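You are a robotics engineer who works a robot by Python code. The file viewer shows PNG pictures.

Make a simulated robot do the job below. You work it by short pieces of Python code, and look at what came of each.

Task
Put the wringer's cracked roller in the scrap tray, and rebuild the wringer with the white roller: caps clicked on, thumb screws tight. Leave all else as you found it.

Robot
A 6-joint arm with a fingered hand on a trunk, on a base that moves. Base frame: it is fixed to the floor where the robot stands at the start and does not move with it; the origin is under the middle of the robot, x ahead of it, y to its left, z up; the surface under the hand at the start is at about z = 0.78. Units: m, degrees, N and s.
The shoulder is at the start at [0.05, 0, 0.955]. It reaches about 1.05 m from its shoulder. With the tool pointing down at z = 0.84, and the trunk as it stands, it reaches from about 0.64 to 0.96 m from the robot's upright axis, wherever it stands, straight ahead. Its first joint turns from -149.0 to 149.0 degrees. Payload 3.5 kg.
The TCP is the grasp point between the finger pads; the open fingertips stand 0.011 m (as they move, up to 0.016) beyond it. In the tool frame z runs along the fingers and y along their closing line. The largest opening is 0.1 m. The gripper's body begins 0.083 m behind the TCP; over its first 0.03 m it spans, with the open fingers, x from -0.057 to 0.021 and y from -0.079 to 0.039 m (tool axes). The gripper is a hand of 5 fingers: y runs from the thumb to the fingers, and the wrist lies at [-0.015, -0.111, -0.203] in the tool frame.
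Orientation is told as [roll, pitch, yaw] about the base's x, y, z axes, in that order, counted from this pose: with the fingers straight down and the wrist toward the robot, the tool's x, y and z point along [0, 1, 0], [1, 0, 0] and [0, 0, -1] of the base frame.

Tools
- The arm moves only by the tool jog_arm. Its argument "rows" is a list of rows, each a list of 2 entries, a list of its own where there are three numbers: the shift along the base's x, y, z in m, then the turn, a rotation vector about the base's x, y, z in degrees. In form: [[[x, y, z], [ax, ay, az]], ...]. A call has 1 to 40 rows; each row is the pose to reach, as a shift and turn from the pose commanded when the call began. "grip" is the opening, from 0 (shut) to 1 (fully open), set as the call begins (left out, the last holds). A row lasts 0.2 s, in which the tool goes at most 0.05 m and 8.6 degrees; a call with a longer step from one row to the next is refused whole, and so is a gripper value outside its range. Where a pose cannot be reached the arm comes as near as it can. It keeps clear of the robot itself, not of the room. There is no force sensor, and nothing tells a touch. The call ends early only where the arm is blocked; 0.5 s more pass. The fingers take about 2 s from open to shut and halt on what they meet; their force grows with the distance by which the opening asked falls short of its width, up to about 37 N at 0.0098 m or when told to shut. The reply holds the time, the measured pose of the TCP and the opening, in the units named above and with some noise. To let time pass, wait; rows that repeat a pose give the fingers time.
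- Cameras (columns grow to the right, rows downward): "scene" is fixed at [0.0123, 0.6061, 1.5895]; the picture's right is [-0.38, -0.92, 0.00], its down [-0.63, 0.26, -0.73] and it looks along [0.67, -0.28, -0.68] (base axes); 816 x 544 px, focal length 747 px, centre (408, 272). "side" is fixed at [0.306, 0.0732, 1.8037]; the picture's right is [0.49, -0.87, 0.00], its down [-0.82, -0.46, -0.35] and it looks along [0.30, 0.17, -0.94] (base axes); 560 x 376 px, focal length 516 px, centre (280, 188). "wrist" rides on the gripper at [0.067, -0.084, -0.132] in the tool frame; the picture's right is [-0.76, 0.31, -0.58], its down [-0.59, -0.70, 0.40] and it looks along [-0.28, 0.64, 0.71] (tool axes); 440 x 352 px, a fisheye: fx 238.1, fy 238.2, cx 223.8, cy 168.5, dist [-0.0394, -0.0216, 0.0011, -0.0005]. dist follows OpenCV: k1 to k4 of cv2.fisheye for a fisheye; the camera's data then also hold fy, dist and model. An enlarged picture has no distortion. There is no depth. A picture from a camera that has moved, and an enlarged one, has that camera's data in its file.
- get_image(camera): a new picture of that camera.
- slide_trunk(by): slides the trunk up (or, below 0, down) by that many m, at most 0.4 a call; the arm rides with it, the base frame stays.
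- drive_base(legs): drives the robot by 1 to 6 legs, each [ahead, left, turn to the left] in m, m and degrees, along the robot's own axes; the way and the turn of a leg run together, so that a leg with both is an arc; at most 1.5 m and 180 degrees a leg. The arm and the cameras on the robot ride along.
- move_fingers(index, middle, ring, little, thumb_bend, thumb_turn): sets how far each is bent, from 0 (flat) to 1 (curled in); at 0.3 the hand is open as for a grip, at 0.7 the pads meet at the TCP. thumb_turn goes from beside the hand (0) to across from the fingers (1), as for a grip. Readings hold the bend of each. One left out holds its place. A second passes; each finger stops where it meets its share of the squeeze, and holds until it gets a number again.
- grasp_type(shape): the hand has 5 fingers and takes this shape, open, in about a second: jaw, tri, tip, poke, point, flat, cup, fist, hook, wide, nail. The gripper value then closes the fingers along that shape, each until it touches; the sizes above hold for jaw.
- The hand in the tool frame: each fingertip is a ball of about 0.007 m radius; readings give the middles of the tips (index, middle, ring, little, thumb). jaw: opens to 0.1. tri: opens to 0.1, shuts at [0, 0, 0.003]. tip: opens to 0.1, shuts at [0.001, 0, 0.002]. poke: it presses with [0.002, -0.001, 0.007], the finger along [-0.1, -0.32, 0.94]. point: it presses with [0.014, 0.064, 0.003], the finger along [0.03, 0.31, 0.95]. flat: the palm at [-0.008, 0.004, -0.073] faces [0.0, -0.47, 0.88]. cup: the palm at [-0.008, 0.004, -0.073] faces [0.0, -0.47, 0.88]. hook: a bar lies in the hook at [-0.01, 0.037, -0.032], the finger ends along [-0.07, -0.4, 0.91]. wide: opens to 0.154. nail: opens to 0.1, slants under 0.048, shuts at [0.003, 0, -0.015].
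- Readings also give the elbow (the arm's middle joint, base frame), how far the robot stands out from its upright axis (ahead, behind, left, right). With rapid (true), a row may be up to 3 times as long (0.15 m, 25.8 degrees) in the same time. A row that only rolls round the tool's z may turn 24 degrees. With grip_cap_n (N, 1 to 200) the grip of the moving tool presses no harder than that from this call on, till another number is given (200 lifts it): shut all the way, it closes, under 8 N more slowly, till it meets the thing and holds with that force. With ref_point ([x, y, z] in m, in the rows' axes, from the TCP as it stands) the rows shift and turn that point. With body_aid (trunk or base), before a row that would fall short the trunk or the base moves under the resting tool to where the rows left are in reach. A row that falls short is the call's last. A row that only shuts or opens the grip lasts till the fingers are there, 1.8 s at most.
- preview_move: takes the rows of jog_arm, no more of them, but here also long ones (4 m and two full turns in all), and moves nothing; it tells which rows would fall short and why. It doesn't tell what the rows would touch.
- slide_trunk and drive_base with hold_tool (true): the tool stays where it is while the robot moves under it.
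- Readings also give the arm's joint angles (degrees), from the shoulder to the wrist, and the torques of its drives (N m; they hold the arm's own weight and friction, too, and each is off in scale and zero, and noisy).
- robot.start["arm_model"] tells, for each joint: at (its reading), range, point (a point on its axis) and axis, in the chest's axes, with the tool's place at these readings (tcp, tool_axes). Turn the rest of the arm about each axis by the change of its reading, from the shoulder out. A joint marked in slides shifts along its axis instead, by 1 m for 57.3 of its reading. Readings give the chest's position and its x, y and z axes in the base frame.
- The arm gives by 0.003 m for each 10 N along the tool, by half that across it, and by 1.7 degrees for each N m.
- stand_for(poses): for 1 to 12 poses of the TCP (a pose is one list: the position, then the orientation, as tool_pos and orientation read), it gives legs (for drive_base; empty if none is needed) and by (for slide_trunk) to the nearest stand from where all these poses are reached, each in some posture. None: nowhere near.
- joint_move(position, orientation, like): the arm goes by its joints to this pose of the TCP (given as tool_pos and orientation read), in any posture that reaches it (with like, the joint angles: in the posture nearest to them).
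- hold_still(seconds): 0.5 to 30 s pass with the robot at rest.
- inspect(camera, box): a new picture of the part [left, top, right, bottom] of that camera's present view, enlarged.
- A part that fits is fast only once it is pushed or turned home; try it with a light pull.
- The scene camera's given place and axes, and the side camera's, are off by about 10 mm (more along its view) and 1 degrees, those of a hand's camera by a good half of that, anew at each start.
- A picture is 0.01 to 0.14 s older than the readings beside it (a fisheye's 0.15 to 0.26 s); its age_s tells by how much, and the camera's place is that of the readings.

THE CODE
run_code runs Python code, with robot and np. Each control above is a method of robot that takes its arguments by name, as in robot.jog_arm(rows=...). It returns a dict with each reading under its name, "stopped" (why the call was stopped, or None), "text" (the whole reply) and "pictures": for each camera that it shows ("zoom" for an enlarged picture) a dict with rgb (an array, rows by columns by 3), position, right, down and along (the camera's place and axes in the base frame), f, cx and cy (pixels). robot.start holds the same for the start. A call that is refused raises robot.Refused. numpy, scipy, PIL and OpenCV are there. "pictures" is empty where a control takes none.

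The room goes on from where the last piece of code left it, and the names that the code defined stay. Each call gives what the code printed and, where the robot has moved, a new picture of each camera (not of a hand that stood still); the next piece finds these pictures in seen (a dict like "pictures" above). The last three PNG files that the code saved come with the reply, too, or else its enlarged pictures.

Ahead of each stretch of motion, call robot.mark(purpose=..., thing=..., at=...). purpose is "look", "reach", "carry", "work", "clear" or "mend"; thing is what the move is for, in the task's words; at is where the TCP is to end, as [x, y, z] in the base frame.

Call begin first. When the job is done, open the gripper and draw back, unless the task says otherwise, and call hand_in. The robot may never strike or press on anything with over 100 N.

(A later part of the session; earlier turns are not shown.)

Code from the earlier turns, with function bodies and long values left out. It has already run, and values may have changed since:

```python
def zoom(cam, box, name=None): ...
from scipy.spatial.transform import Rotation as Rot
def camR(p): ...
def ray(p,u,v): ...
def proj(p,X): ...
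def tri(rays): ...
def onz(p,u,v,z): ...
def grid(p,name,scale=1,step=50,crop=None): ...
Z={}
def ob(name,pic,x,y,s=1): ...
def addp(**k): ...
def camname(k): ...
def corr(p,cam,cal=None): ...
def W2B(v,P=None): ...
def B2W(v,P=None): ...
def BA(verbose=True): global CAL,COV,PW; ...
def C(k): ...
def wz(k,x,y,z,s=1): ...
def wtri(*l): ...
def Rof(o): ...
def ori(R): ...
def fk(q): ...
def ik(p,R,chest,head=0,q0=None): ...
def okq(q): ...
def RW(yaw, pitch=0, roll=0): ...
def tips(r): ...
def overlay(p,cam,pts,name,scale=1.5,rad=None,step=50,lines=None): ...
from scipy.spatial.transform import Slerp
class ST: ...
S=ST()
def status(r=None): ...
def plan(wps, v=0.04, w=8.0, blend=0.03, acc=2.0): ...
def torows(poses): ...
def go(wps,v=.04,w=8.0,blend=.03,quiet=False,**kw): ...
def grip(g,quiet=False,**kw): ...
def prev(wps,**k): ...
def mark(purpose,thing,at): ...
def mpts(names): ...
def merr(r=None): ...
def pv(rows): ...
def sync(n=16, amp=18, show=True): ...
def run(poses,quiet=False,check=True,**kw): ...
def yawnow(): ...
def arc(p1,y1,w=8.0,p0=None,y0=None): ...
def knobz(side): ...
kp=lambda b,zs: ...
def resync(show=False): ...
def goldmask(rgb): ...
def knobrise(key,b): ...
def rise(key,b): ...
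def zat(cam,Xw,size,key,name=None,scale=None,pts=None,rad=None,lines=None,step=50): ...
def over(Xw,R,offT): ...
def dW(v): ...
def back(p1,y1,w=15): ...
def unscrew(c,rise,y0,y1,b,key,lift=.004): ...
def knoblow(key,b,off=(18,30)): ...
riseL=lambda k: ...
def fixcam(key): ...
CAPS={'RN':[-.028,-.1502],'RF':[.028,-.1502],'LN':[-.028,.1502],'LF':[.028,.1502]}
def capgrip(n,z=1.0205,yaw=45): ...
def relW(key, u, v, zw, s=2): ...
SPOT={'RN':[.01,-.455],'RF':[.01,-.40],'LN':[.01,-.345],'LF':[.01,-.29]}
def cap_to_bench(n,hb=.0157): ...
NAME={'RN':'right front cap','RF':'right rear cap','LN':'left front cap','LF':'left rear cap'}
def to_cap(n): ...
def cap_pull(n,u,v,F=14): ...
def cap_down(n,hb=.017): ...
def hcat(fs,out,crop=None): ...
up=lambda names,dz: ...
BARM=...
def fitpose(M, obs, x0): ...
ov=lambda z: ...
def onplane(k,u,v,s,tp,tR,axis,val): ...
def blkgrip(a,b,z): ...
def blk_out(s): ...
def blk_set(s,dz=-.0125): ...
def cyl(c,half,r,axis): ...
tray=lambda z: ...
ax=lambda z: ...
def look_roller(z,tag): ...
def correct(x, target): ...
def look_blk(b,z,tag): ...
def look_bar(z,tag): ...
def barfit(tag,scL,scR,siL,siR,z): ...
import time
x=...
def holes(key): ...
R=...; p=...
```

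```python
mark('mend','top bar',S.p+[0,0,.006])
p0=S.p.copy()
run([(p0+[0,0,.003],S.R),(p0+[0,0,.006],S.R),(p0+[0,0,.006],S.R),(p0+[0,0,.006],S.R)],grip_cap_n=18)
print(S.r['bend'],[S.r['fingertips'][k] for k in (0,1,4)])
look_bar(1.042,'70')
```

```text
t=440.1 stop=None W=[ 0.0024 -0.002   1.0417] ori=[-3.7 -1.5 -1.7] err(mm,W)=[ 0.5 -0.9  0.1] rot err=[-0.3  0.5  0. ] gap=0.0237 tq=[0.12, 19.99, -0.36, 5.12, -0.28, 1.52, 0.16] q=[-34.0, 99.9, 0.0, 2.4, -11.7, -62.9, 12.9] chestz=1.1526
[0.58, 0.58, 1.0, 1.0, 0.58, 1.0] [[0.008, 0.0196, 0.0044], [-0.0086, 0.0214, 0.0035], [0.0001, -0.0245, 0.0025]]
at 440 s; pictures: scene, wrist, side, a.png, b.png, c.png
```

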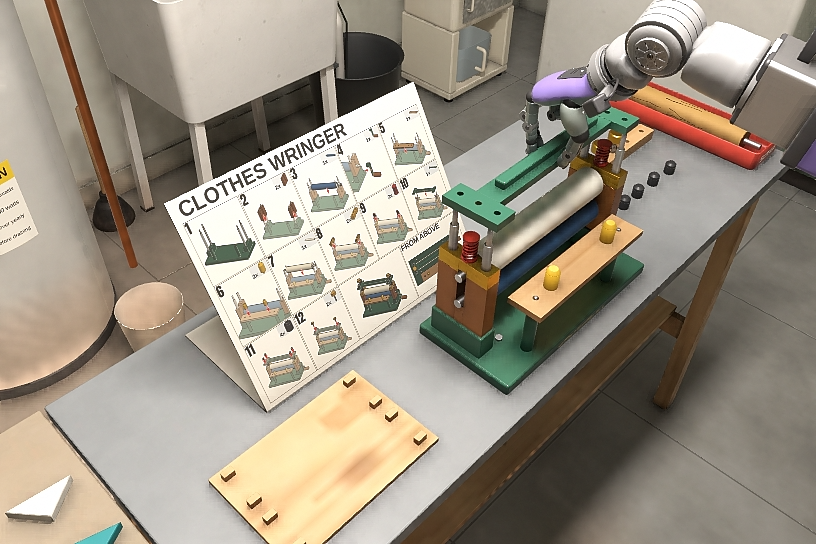

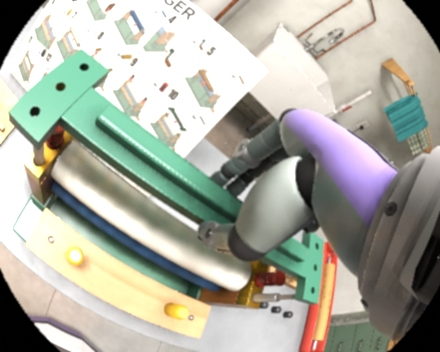

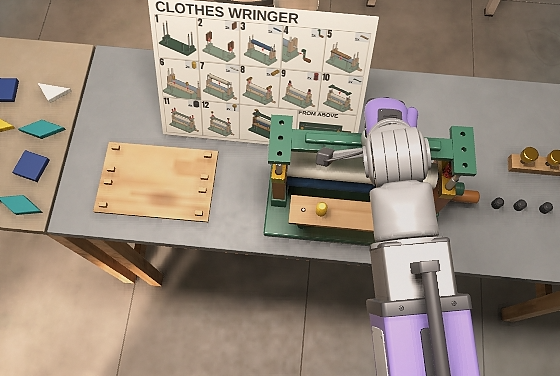

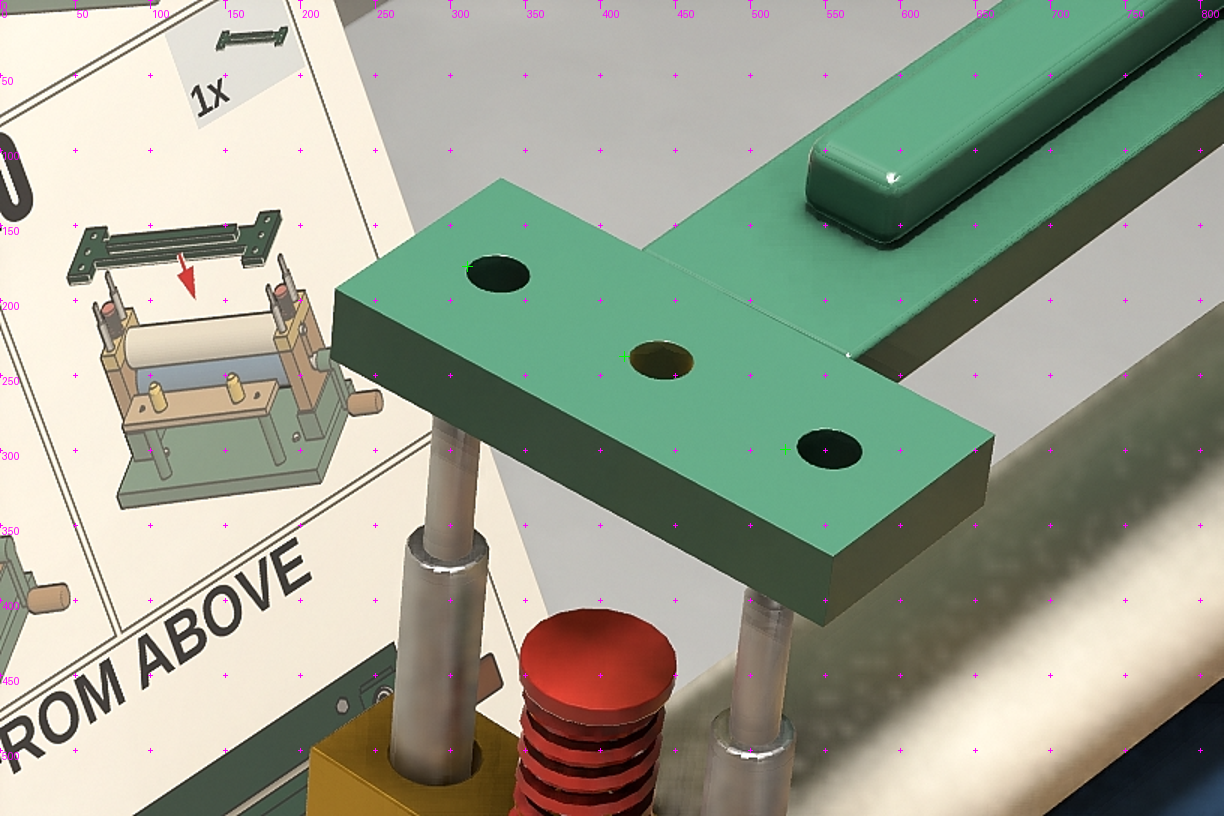

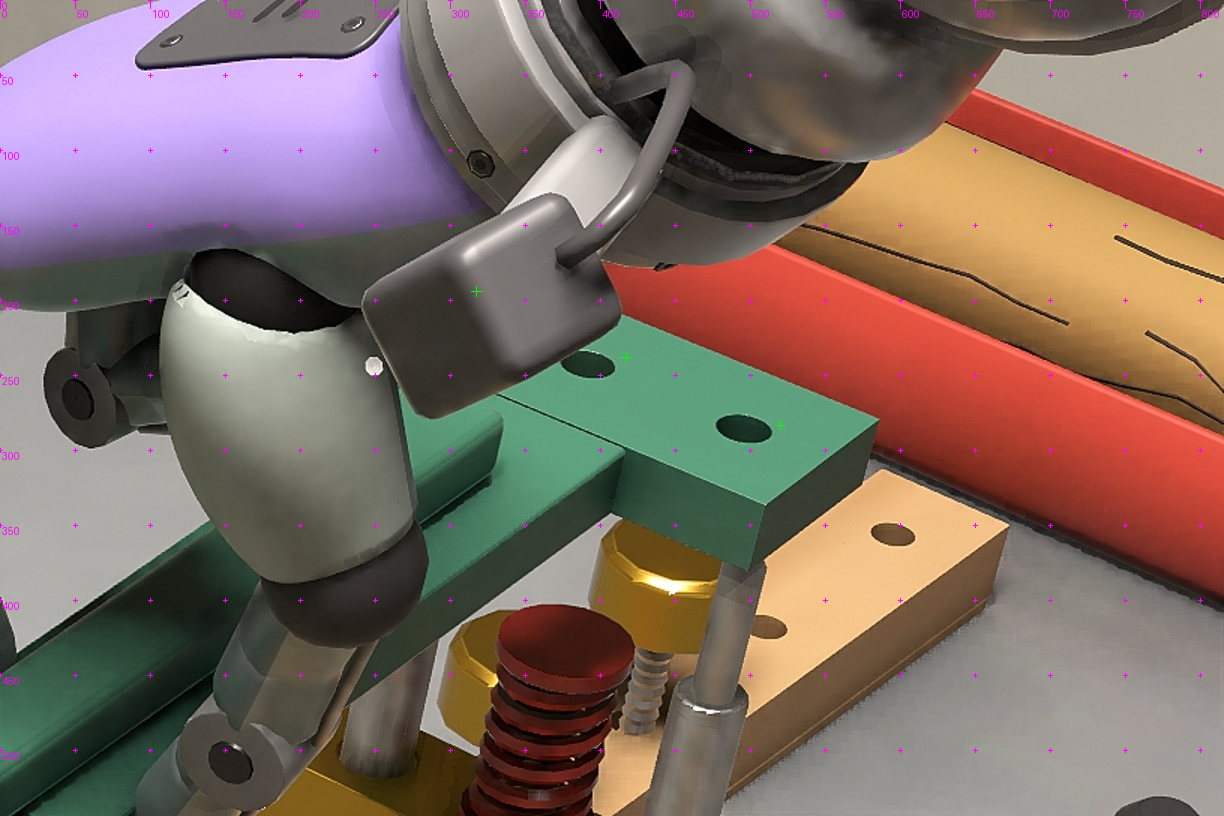

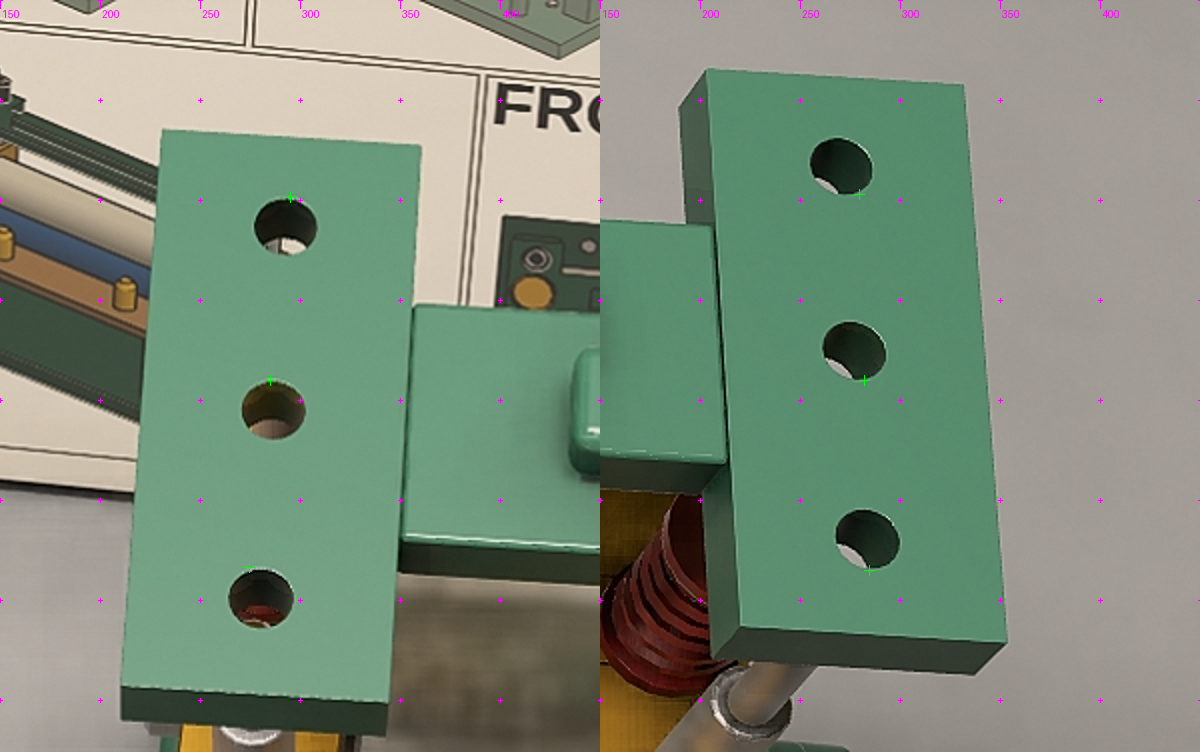

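```python
x=barfit('70',[(498,274),(661,360),(829,449)],[None,(588,364),(744,428)],[(285,226),(273,409),(261,597)],[(841,166),(854,350),(867,539)],1.04)
print(Z['scL70'].get('age_s'),Z['siL70'].get('age_s'))
```

```text
L (array([-0.0053,  0.1493,  1.044 ]), array([0.1, 0.1])) R (array([ 0.0062, -0.1502,  1.0382]), array([0., 0.]))
pose [ 0.0005 -0.0005  1.041 ] [1.14 0.3  2.25] rms px 0.33
0.096 0.075
at 440 s; pictures: none, as the robot has not moved
```

```python
mark('carry','top bar',W2B([0,0,1.0032]))
p,R=correct(x,[0,0,1.0365])
go([(p,R,.002)],w=.7)
print(S.r['bend'],[S.r['fingertips'][k] for k in (0,1,4)])
look_bar(1.0365,'71')
```

```text
t=441.5 stop=None W=[ 0.001  -0.0011  1.037 ] ori=[-4.4 -2.2 -3.9] err(mm,W)=[-0.5 -0.4 -0. ] rot err=[0.3 0.4 0.1] gap=0.0237 tq=[-0.37, 19.3, 0.13, 5.2, -0.5, 1.43, 0.28] q=[-35.0, 99.3, 0.0, 2.2, -14.9, -62.6, 16.5] chestz=1.1526
[0.57, 0.58, 1.0, 1.0, 0.58, 1.0] [[0.008, 0.0196, 0.0044], [-0.0086, 0.0214, 0.0035], [0.0001, -0.0245, 0.0025]]
at 441 s; pictures: scene, wrist, side, a.png, b.png, c.png
```

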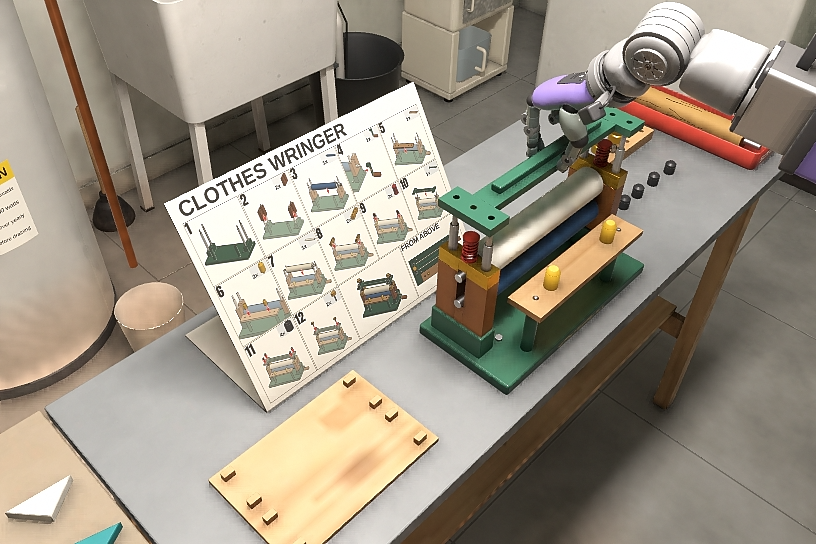

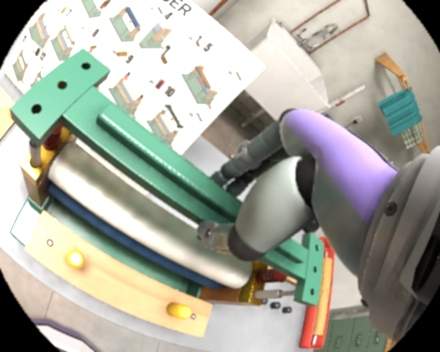

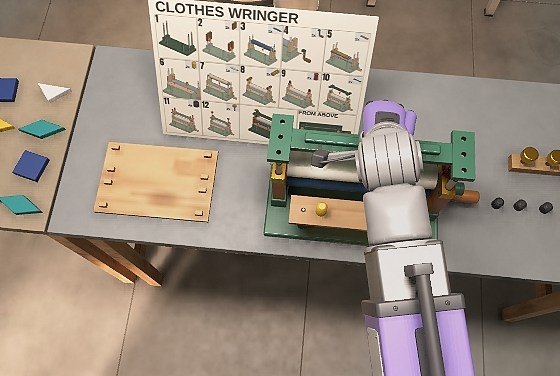

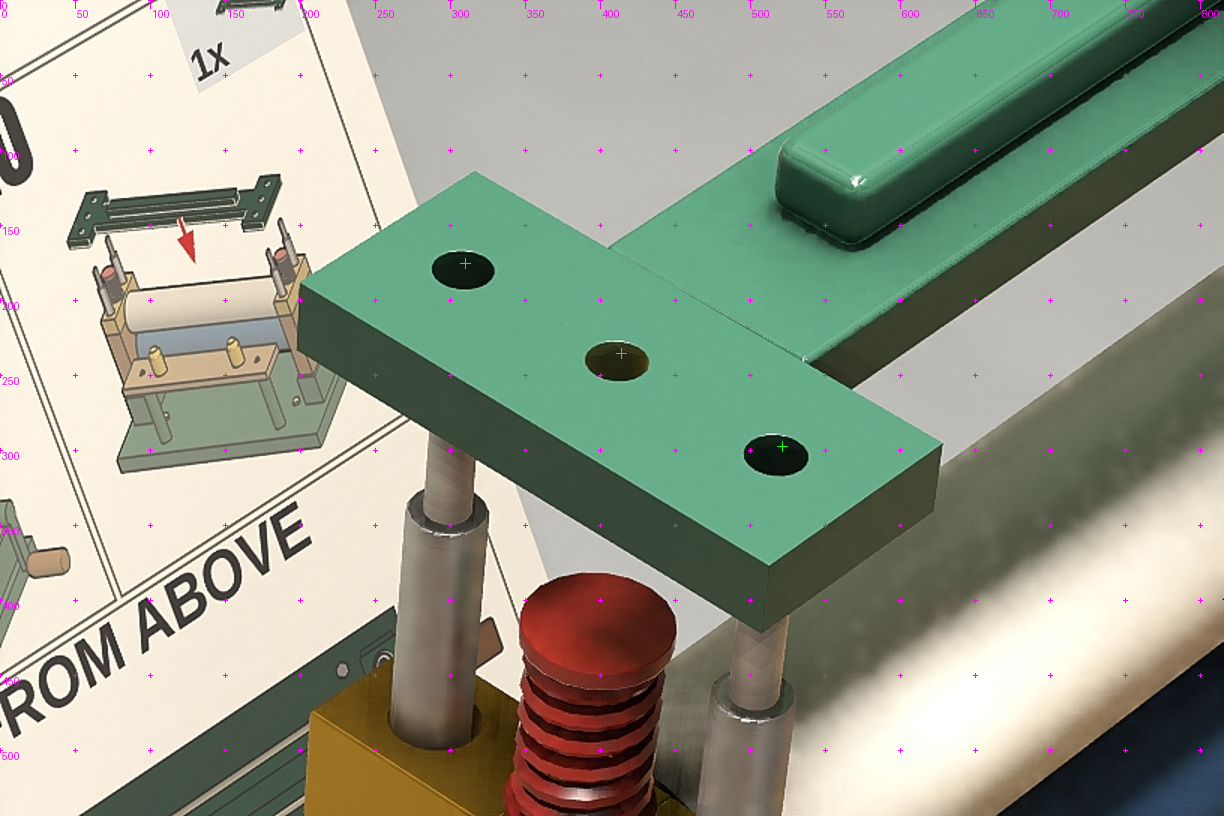

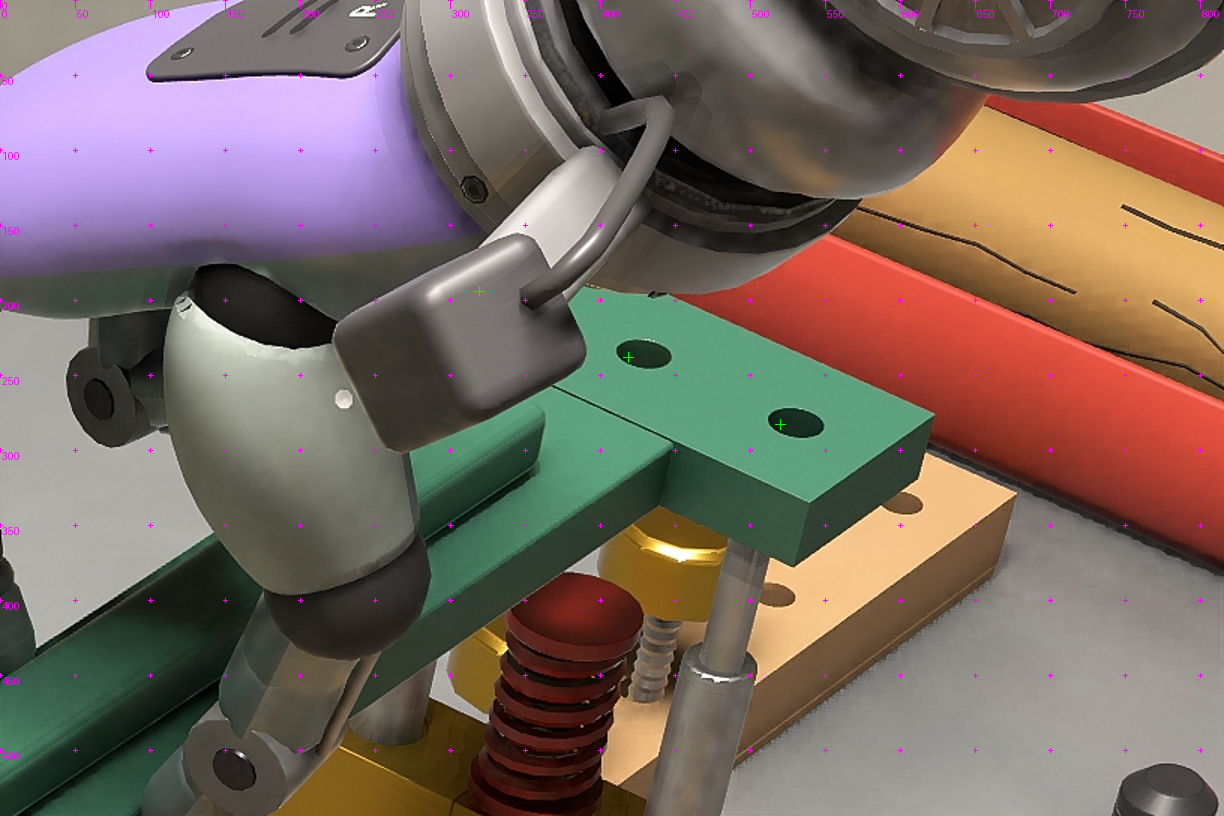

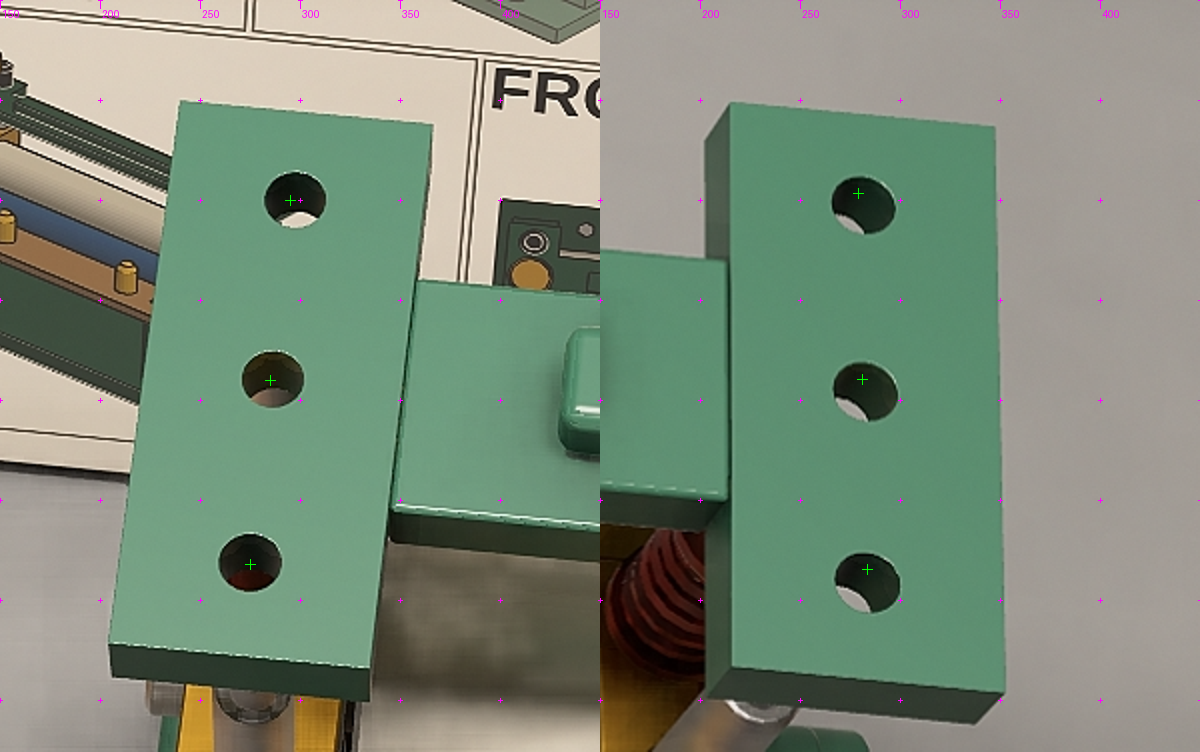

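```python
x=barfit('71',[(463,270),(617,360),(776,455)],[None,(644,353),(796,423)],[(295,199),(273,378),(250,562)],[(863,205),(866,391),(867,583)],1.04)
# pin tips as measured earlier in the same cameras
print('LN',wtri(('scL51',816,88,1.5),('siL51',539,349,2)),'LN',wtri(('scL53',824,27,1.5),('siL52',539,314,2)))
print('RN',wtri(('scR60',833,176,1.5),('siR52',761,331,2)),'RF',wtri(('scR60',537,40,1.5),('si58',585,173,2)),'LF',wtri(('scL65',493,27,1.5),('si63',592,172,2)))
```

```text
L (array([0.001 , 0.1499, 1.0348]), array([0.2, 0.2])) R (array([-0.0027, -0.1499,  1.0385]), array([0., 0.]))
pose [-0.0009  0.      1.0365] [-0.68 -0.07 -0.67] rms px 0.49
LN (array([-0.0281,  0.1501,  1.0185]), array([0., 0.])) LN (array([-0.028 ,  0.1501,  1.0181]), array([0., 0.]))
RN (array([-0.0278, -0.1499,  1.018 ]), array([0.1, 0.1])) RF (array([ 0.0281, -0.1499,  1.0183]), array([0.1, 0.1])) LF (array([0.0284, 0.1499, 1.0182]), array([0.2, 0.2]))
at 441 s; pictures: none, as the robot has not moved
```

```python
pa,R=correct(x,[0.0001,0,1.0335]); p,_=correct(x,[0.0001,0,1.026])
run([((S.p+pa)/2,Slerp([0,1],Rot.from_matrix([S.R,R]))(.6).as_matrix()),(pa,R),(pa+(p-pa)*.25,R),(pa+(p-pa)*.5,R),(pa+(p-pa)*.75,R),(p,R)])
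print(S.r['bend'],[S.r['fingertips'][k] for k in (0,1,4)])
look_bar(1.026,'72')
```

```text
t=442.9 stop=None W=[ 0.0026 -0.0016  1.027 ] ori=[-3.9 -2.  -3.4] err(mm,W)=[ 0.1 -0.9  0.5] rot err=[ 0.1  0.4 -0.1] gap=0.0237 tq=[0.31, 20.37, 0.04, 4.48, -0.51, 1.62, 0.16] q=[-34.5, 98.2, 0.0, 2.2, -13.8, -61.3, 15.9] chestz=1.1526
[0.57, 0.58, 1.0, 1.0, 0.58, 1.0] [[0.008, 0.0196, 0.0044], [-0.0086, 0.0214, 0.0035], [0.0001, -0.0245, 0.0025]]
at 443 s; pictures: scene, wrist, side, a.png, b.png, c.png
```

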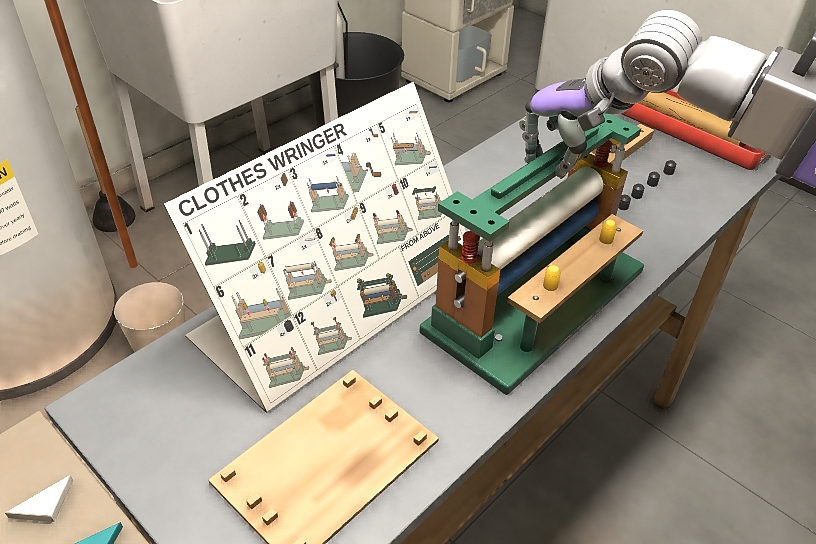

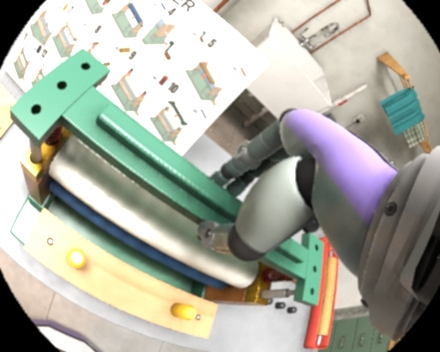

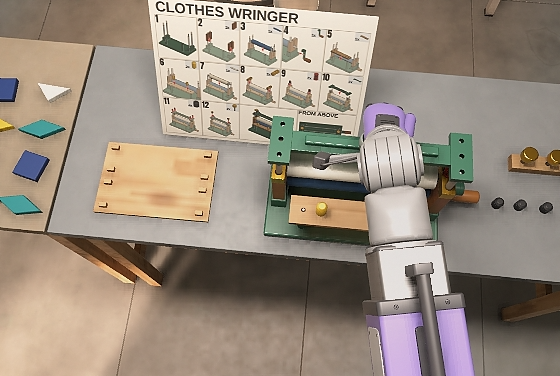

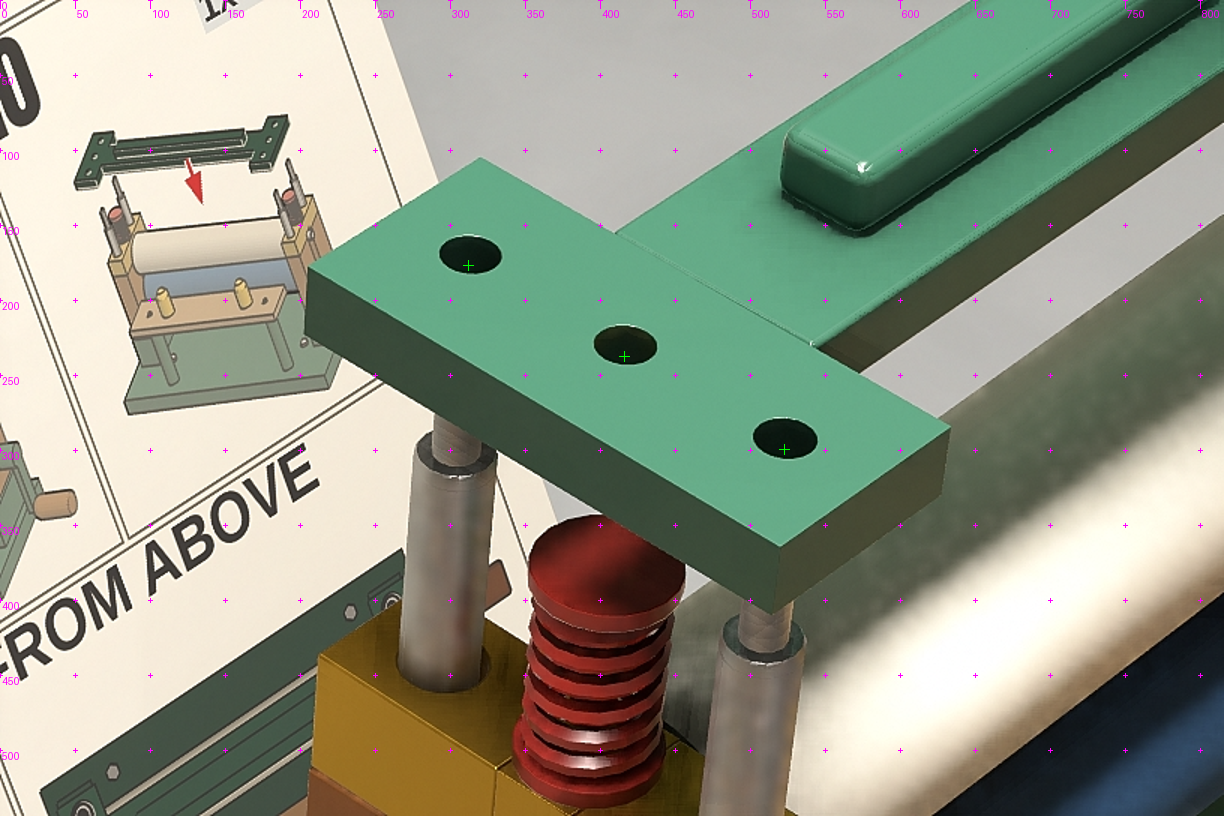

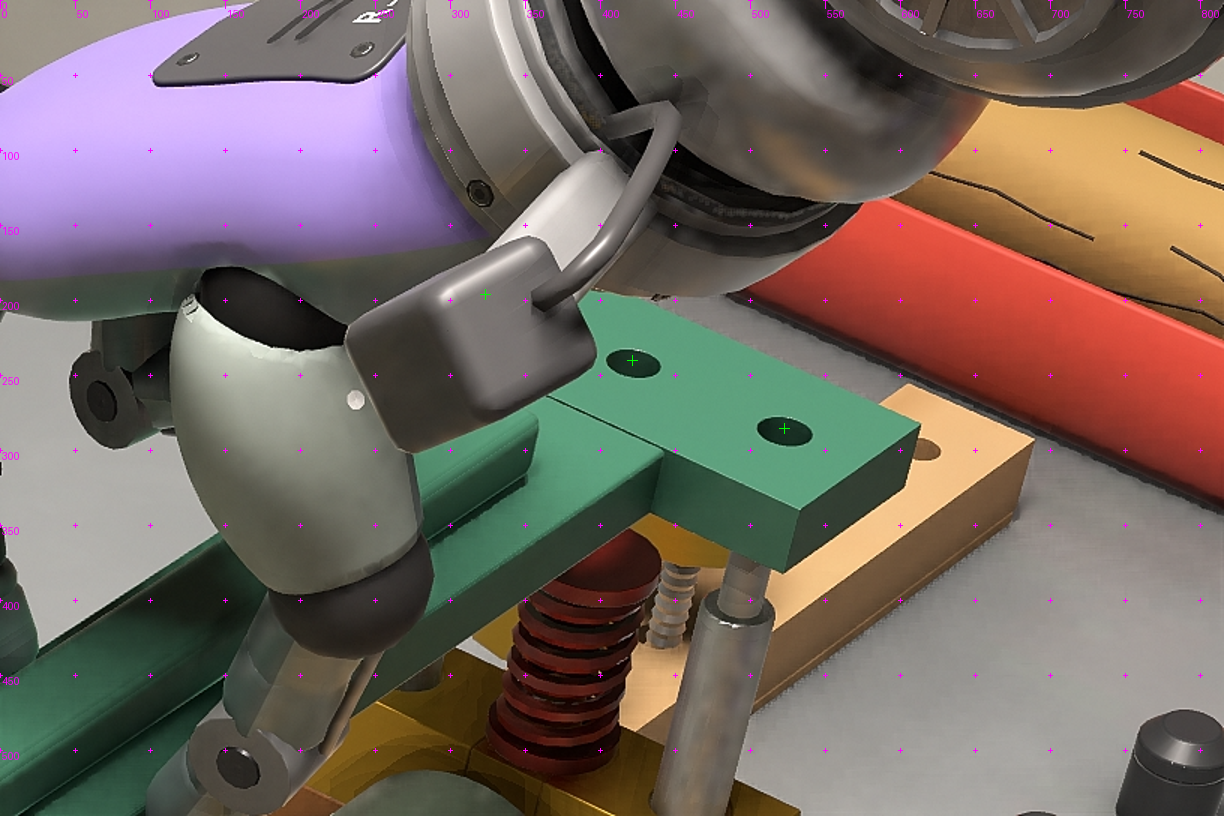

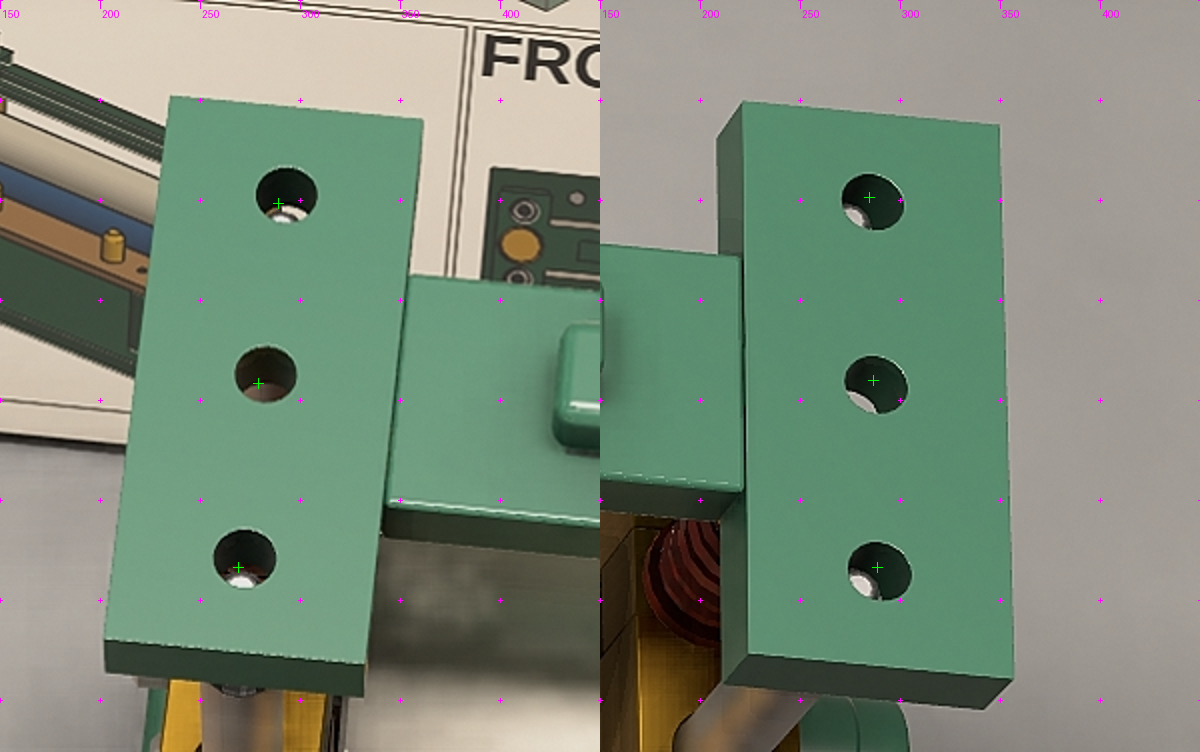

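```python
p0=S.p+dW([-.0003,.0007,0]); R=S.R.copy()
go([(p0+[0,0,-.003],R,.002),(p0+[0,0,-.018],R,.005),(p0+[0,0,-.023],R,.003)],blend=.001)
look_bar(1.0047,'73')
```

```text
t=444.5 stop=None W=[0.002  0.001  1.0062] ori=[-3.8 -2.  -3.4] err(mm,W)=[-0.2  1.   2.7] rot err=[ 0.2  0.4 -0.1] gap=0.0239 tq=[-1.96, 16.85, 0.75, 1.92, -0.05, 0.87, 0.3] q=[-34.8, 95.8, 0.0, 2.0, -14.4, -58.9, 16.8] chestz=1.1527
at 445 s; pictures: scene, wrist, side, a.png, b.png, c.png
```

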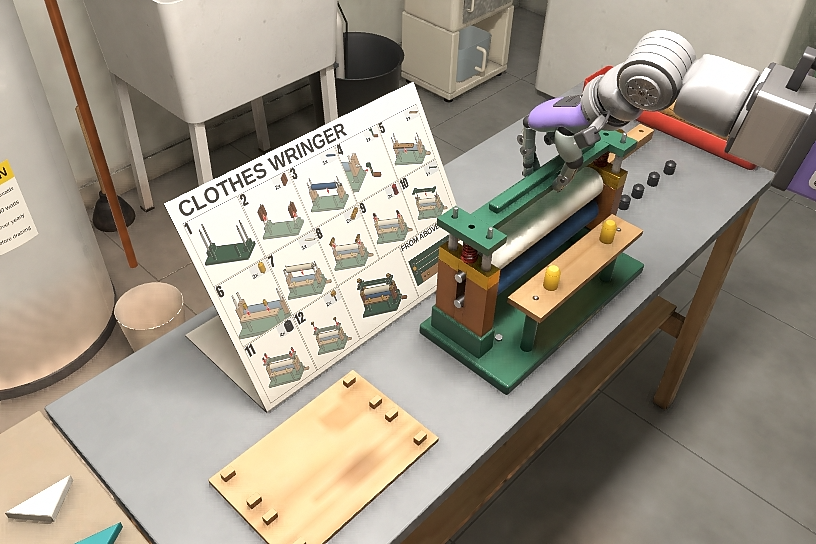

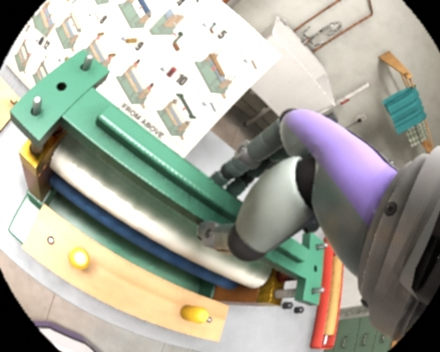

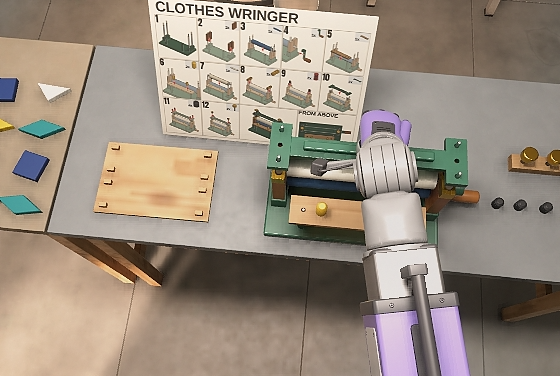

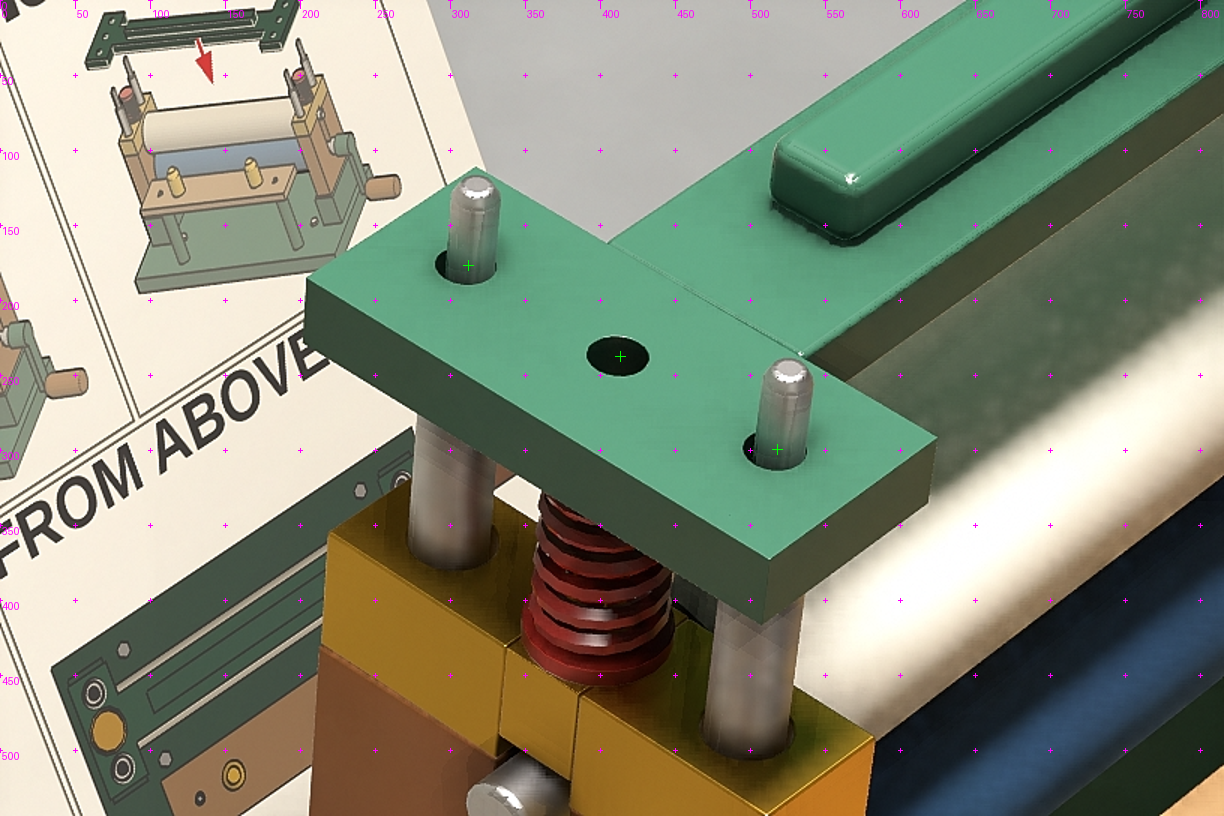

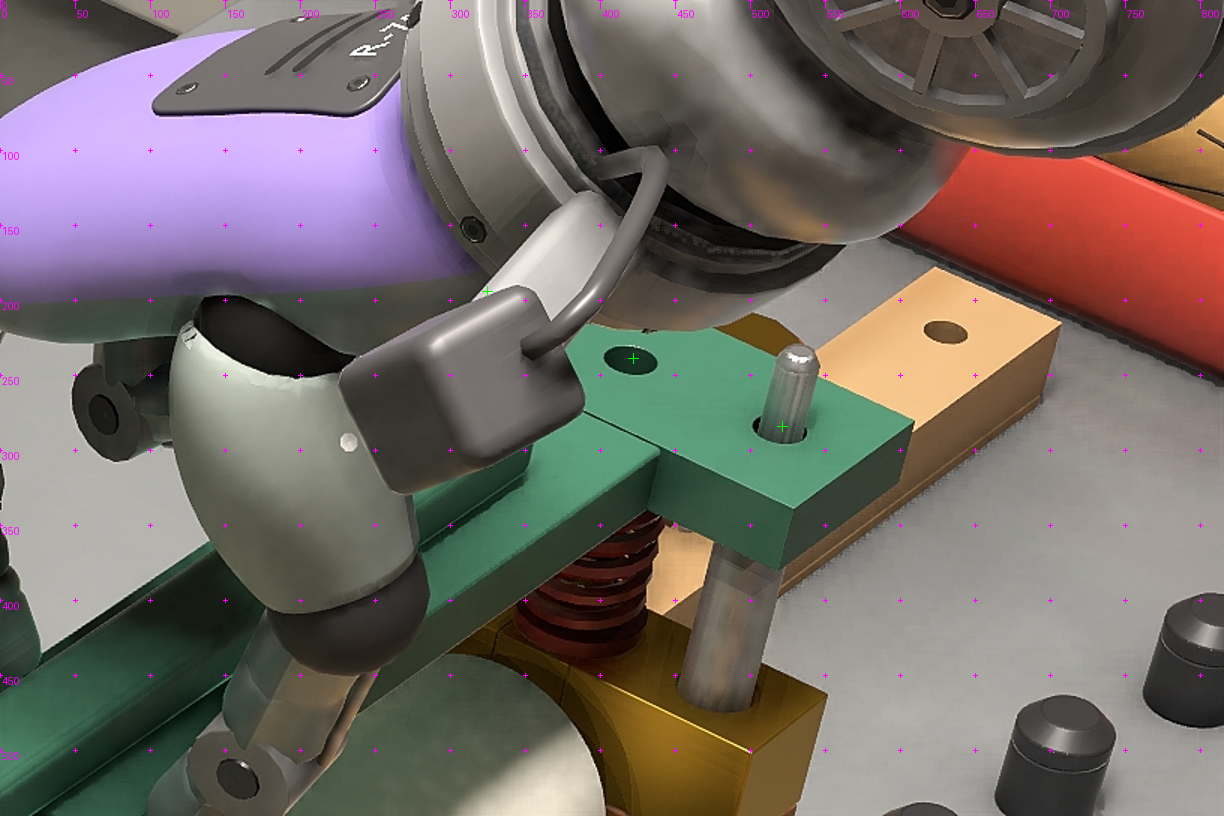

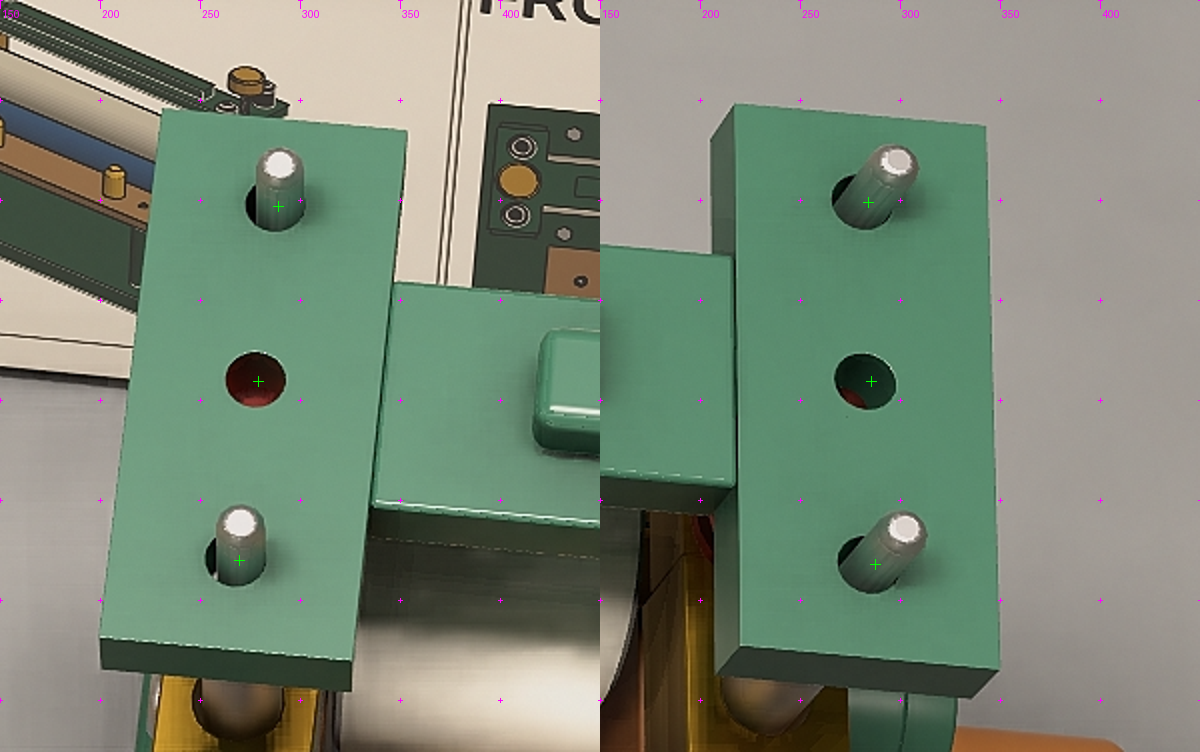

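```python
print(SPOT,CAPS,NAME)
zat('scene',[.01,-.378,.80],100,'scC74','a.png')
zat('side',[.01,-.345,.80],93,'siC74','b.png')
for i,(p,R,r) in enumerate(S.log):
    if 78<=i<=102:
        t=np.array([B2W(x) for x in tips(r)])
        print(i,r['clock'],np.round(B2W(p),4),np.round(Rot.from_matrix(R@RW(0).T).as_rotvec(degrees=True),1),'rd',B2W(np.array(r['tool_pos'])),'gap',r['finger_gap'],[r['fingertips'][k] for k in (0,1,4)],'tq2',r['joint torques'][1])
```

```text
{'RN': [0.01, -0.455], 'RF': [0.01, -0.4], 'LN': [0.01, -0.345], 'LF': [0.01, -0.298]} {'RN': [-0.028, -0.1502], 'RF': [0.028, -0.1502], 'LN': [-0.028, 0.1502], 'LF': [0.028, 0.1502]} {'RN': 'right front cap', 'RF': 'right rear cap', 'LN': 'left front cap', 'LF': 'left rear cap'}
78 232.0 [ 0.1062 -0.3493  0.8477] [ 0.  0. 15.] rd [ 0.104  -0.3482  0.8463] gap 0.0229 [[0.0086, 0.017, 0.0033], [-0.008, 0.0187, 0.0045], [0.0001, -0.0219, 0.0027]] tq2 22.1
79 233.7 [ 0.1062 -0.3493  0.8477] [ 0.  0. 15.] rd [ 0.106  -0.3501  0.8466] gap 0.0456 [[0.0091, 0.0302, 0.0035], [-0.0088, 0.0293, 0.0041], [0.0, -0.0323, 0.003]] tq2 20.93
80 237.3 [-0.0287 -0.1509  1.0205] [ 0.  0. 45.] rd [-0.0293 -0.1531  1.0197] gap 0.0462 [[0.0091, 0.0302, 0.0035], [-0.0088, 0.0293, 0.0041], [0.0007, -0.0314, 0.0031]] tq2 16.59
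81 238.4 [-0.0296 -0.1491  1.0216] [ 0.  0. 45.] rd [-0.0292 -0.1494  1.0204] gap 0.016 [[0.0098, 0.0132, 0.004], [-0.0093, 0.0141, 0.004], [0.0002, -0.0166, 0.0027]] tq2 15.82
82 239.1 [-0.0296 -0.1491  1.0216] [ 0.  0. 45.] rd [-0.0297 -0.1514  1.021 ] gap 0.0099 [[0.0109, 0.0101, 0.0034], [-0.0107, 0.012, 0.0037], [0.0019, -0.0104, 0.0023]] tq2 17.55
83 240.2 [-0.0296 -0.1491  1.0296] [ 0.  0. 45.] rd [-0.0294 -0.151   1.0299] gap 0.0043 [[0.0105, 0.0103, 0.0027], [-0.0109, 0.0119, 0.0043], [0.001, -0.01, 0.0023]] tq2 16.86
84 240.8 [-0.0296 -0.1491  1.0296] [ 0.  0. 45.] rd [-0.0298 -0.1493  1.0291] gap 0.0092 [[0.0083, 0.0068, 0.0019], [-0.0073, 0.0157, 0.0048], [-0.0076, -0.0108, 0.0012]] tq2 15.8
85 245.6 [ 0.009  -0.4553  0.8   ] [ 0.  0. 15.] rd [ 0.0079 -0.456   0.8014] gap 0.0122 [[0.0086, 0.0115, 0.0034], [-0.0092, 0.0141, 0.0041], [-0.0005, -0.0132, 0.0029]] tq2 20.27
86 246.5 [ 0.009  -0.4553  0.797 ] [ 0.  0. 15.] rd [ 0.0084 -0.4556  0.7995] gap 0.0122 [[0.0086, 0.0115, 0.0034], [-0.0092, 0.0141, 0.0041], [-0.0005, -0.0132, 0.0029]] tq2 20.11
87 248.3 [ 0.009  -0.4553  0.797 ] [ 0.  0. 15.] rd [ 0.0084 -0.4557  0.7996] gap 0.0395 [[0.0087, 0.0267, 0.0043], [-0.0091, 0.027, 0.0043], [-0.0002, -0.0279, 0.0029]] tq2 19.92
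88 252.1 [ 0.0273 -0.1509  1.0212] [ 0.  0. 45.] rd [ 0.0266 -0.1519  1.0205] gap 0.0408 [[0.0087, 0.0283, 0.0038], [-0.0092, 0.0283, 0.0036], [0.0006, -0.0286, 0.003]] tq2 18.69
89 254.0 [ 0.0272 -0.1509  1.0212] [-0.1  0.4 45.5] rd [ 0.0267 -0.1514  1.0205] gap 0.0127 [[0.0085, 0.0129, 0.0039], [-0.0083, 0.0145, 0.0045], [0.0005, -0.0135, 0.0025]] tq2 19.05
90 255.3 [ 0.0272 -0.1509  1.0302] [-0.1  0.4 45.5] rd [ 0.0262 -0.1515  1.0297] gap 0.014 [[0.0095, 0.0129, 0.0033], [-0.0083, 0.0145, 0.0045], [0.0006, -0.0125, 0.0014]] tq2 18.6
91 259.0 [ 0.009  -0.4003  0.7968] [ 0.  0. 15.] rd [ 0.0088 -0.4     0.7983] gap 0.014 [[0.0095, 0.0129, 0.0033], [-0.0083, 0.0145, 0.0045], [-0.0001, -0.0131, 0.0019]] tq2 17.43
92 260.7 [ 0.009  -0.4003  0.7968] [ 0.  0. 15.] rd [ 0.0102 -0.4005  0.7974] gap 0.0415 [[0.0088, 0.0269, 0.0036], [-0.0092, 0.0264, 0.0044], [-0.0008, -0.0276, 0.0032]] tq2 19.33
93 265.6 [-0.0287  0.1495  1.0212] [ 0.  0. 45.] rd [-0.0279  0.1483  1.0212] gap 0.0429 [[0.0082, 0.0284, 0.0047], [-0.0088, 0.0283, 0.0043], [0.0007, -0.0282, 0.0033]] tq2 16.79
94 267.5 [-0.0286  0.1496  1.0211] [ 0.1  0.1 44.9] rd [-0.028   0.1481  1.0211] gap 0.016 [[0.0087, 0.0141, 0.0041], [-0.009, 0.0137, 0.0024], [-0.0004, -0.0126, 0.0022]] tq2 17.29
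95 268.8 [-0.0286  0.1496  1.0301] [ 0.1  0.1 44.9] rd [-0.0293  0.1495  1.0299] gap 0.0143 [[0.0087, 0.0133, 0.0033], [-0.009, 0.0137, 0.0024], [-0.0004, -0.0126, 0.0022]] tq2 16.63
96 273.4 [ 0.009  -0.3453  0.797 ] [ 0.  0. 15.] rd [ 0.0089 -0.3462  0.799 ] gap 0.0143 [[0.0087, 0.0133, 0.0033], [-0.009, 0.0137, 0.0024], [-0.0002, -0.012, 0.0018]] tq2 16.17
97 275.1 [ 0.009  -0.3453  0.797 ] [ 0.  0. 15.] rd [ 0.01   -0.3465  0.7973] gap 0.0412 [[0.0091, 0.0266, 0.004], [-0.0089, 0.027, 0.004], [-0.0007, -0.028, 0.0037]] tq2 18.99
98 279.8 [0.0273 0.1495 1.0212] [ 0.  0. 45.] rd [0.0273 0.1487 1.0193] gap 0.0428 [[0.0088, 0.0277, 0.0041], [-0.0093, 0.028, 0.004], [-0.0008, -0.0286, 0.0024]] tq2 18.68
99 281.7 [0.0274 0.1492 1.0214] [ 0.3 -0.1 44.8] rd [0.027  0.1484 1.019 ] gap 0.016 [[0.0094, 0.0138, 0.0032], [-0.009, 0.0147, 0.0027], [0.0002, -0.0131, 0.0025]] tq2 19.45
100 283.0 [0.0274 0.1492 1.0304] [ 0.3 -0.1 44.8] rd [0.0281 0.1498 1.0289] gap 0.0119 [[0.0086, 0.0112, 0.0031], [-0.0087, 0.0135, 0.0028], [0.0011, -0.0135, 0.0014]] tq2 17.76
101 287.7 [ 0.009  -0.2983  0.7943] [ 0.  0. 15.] rd [ 0.0093 -0.2986  0.796 ] gap 0.0112 [[0.0088, 0.0099, 0.0029], [-0.0087, 0.0135, 0.0028], [0.0002, -0.0127, 0.0017]] tq2 16.49
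102 289.6 [ 0.009  -0.2983  0.7943] [ 0.  0. 15.] rd [ 0.0095 -0.2987  0.7955] gap 0.0404 [[0.0078, 0.0266, 0.0033], [-0.0087, 0.0261, 0.0034], [0.0006, -0.0284, 0.0016]] tq2 17.15
at 445 s; pictures: a.png, b.png
```

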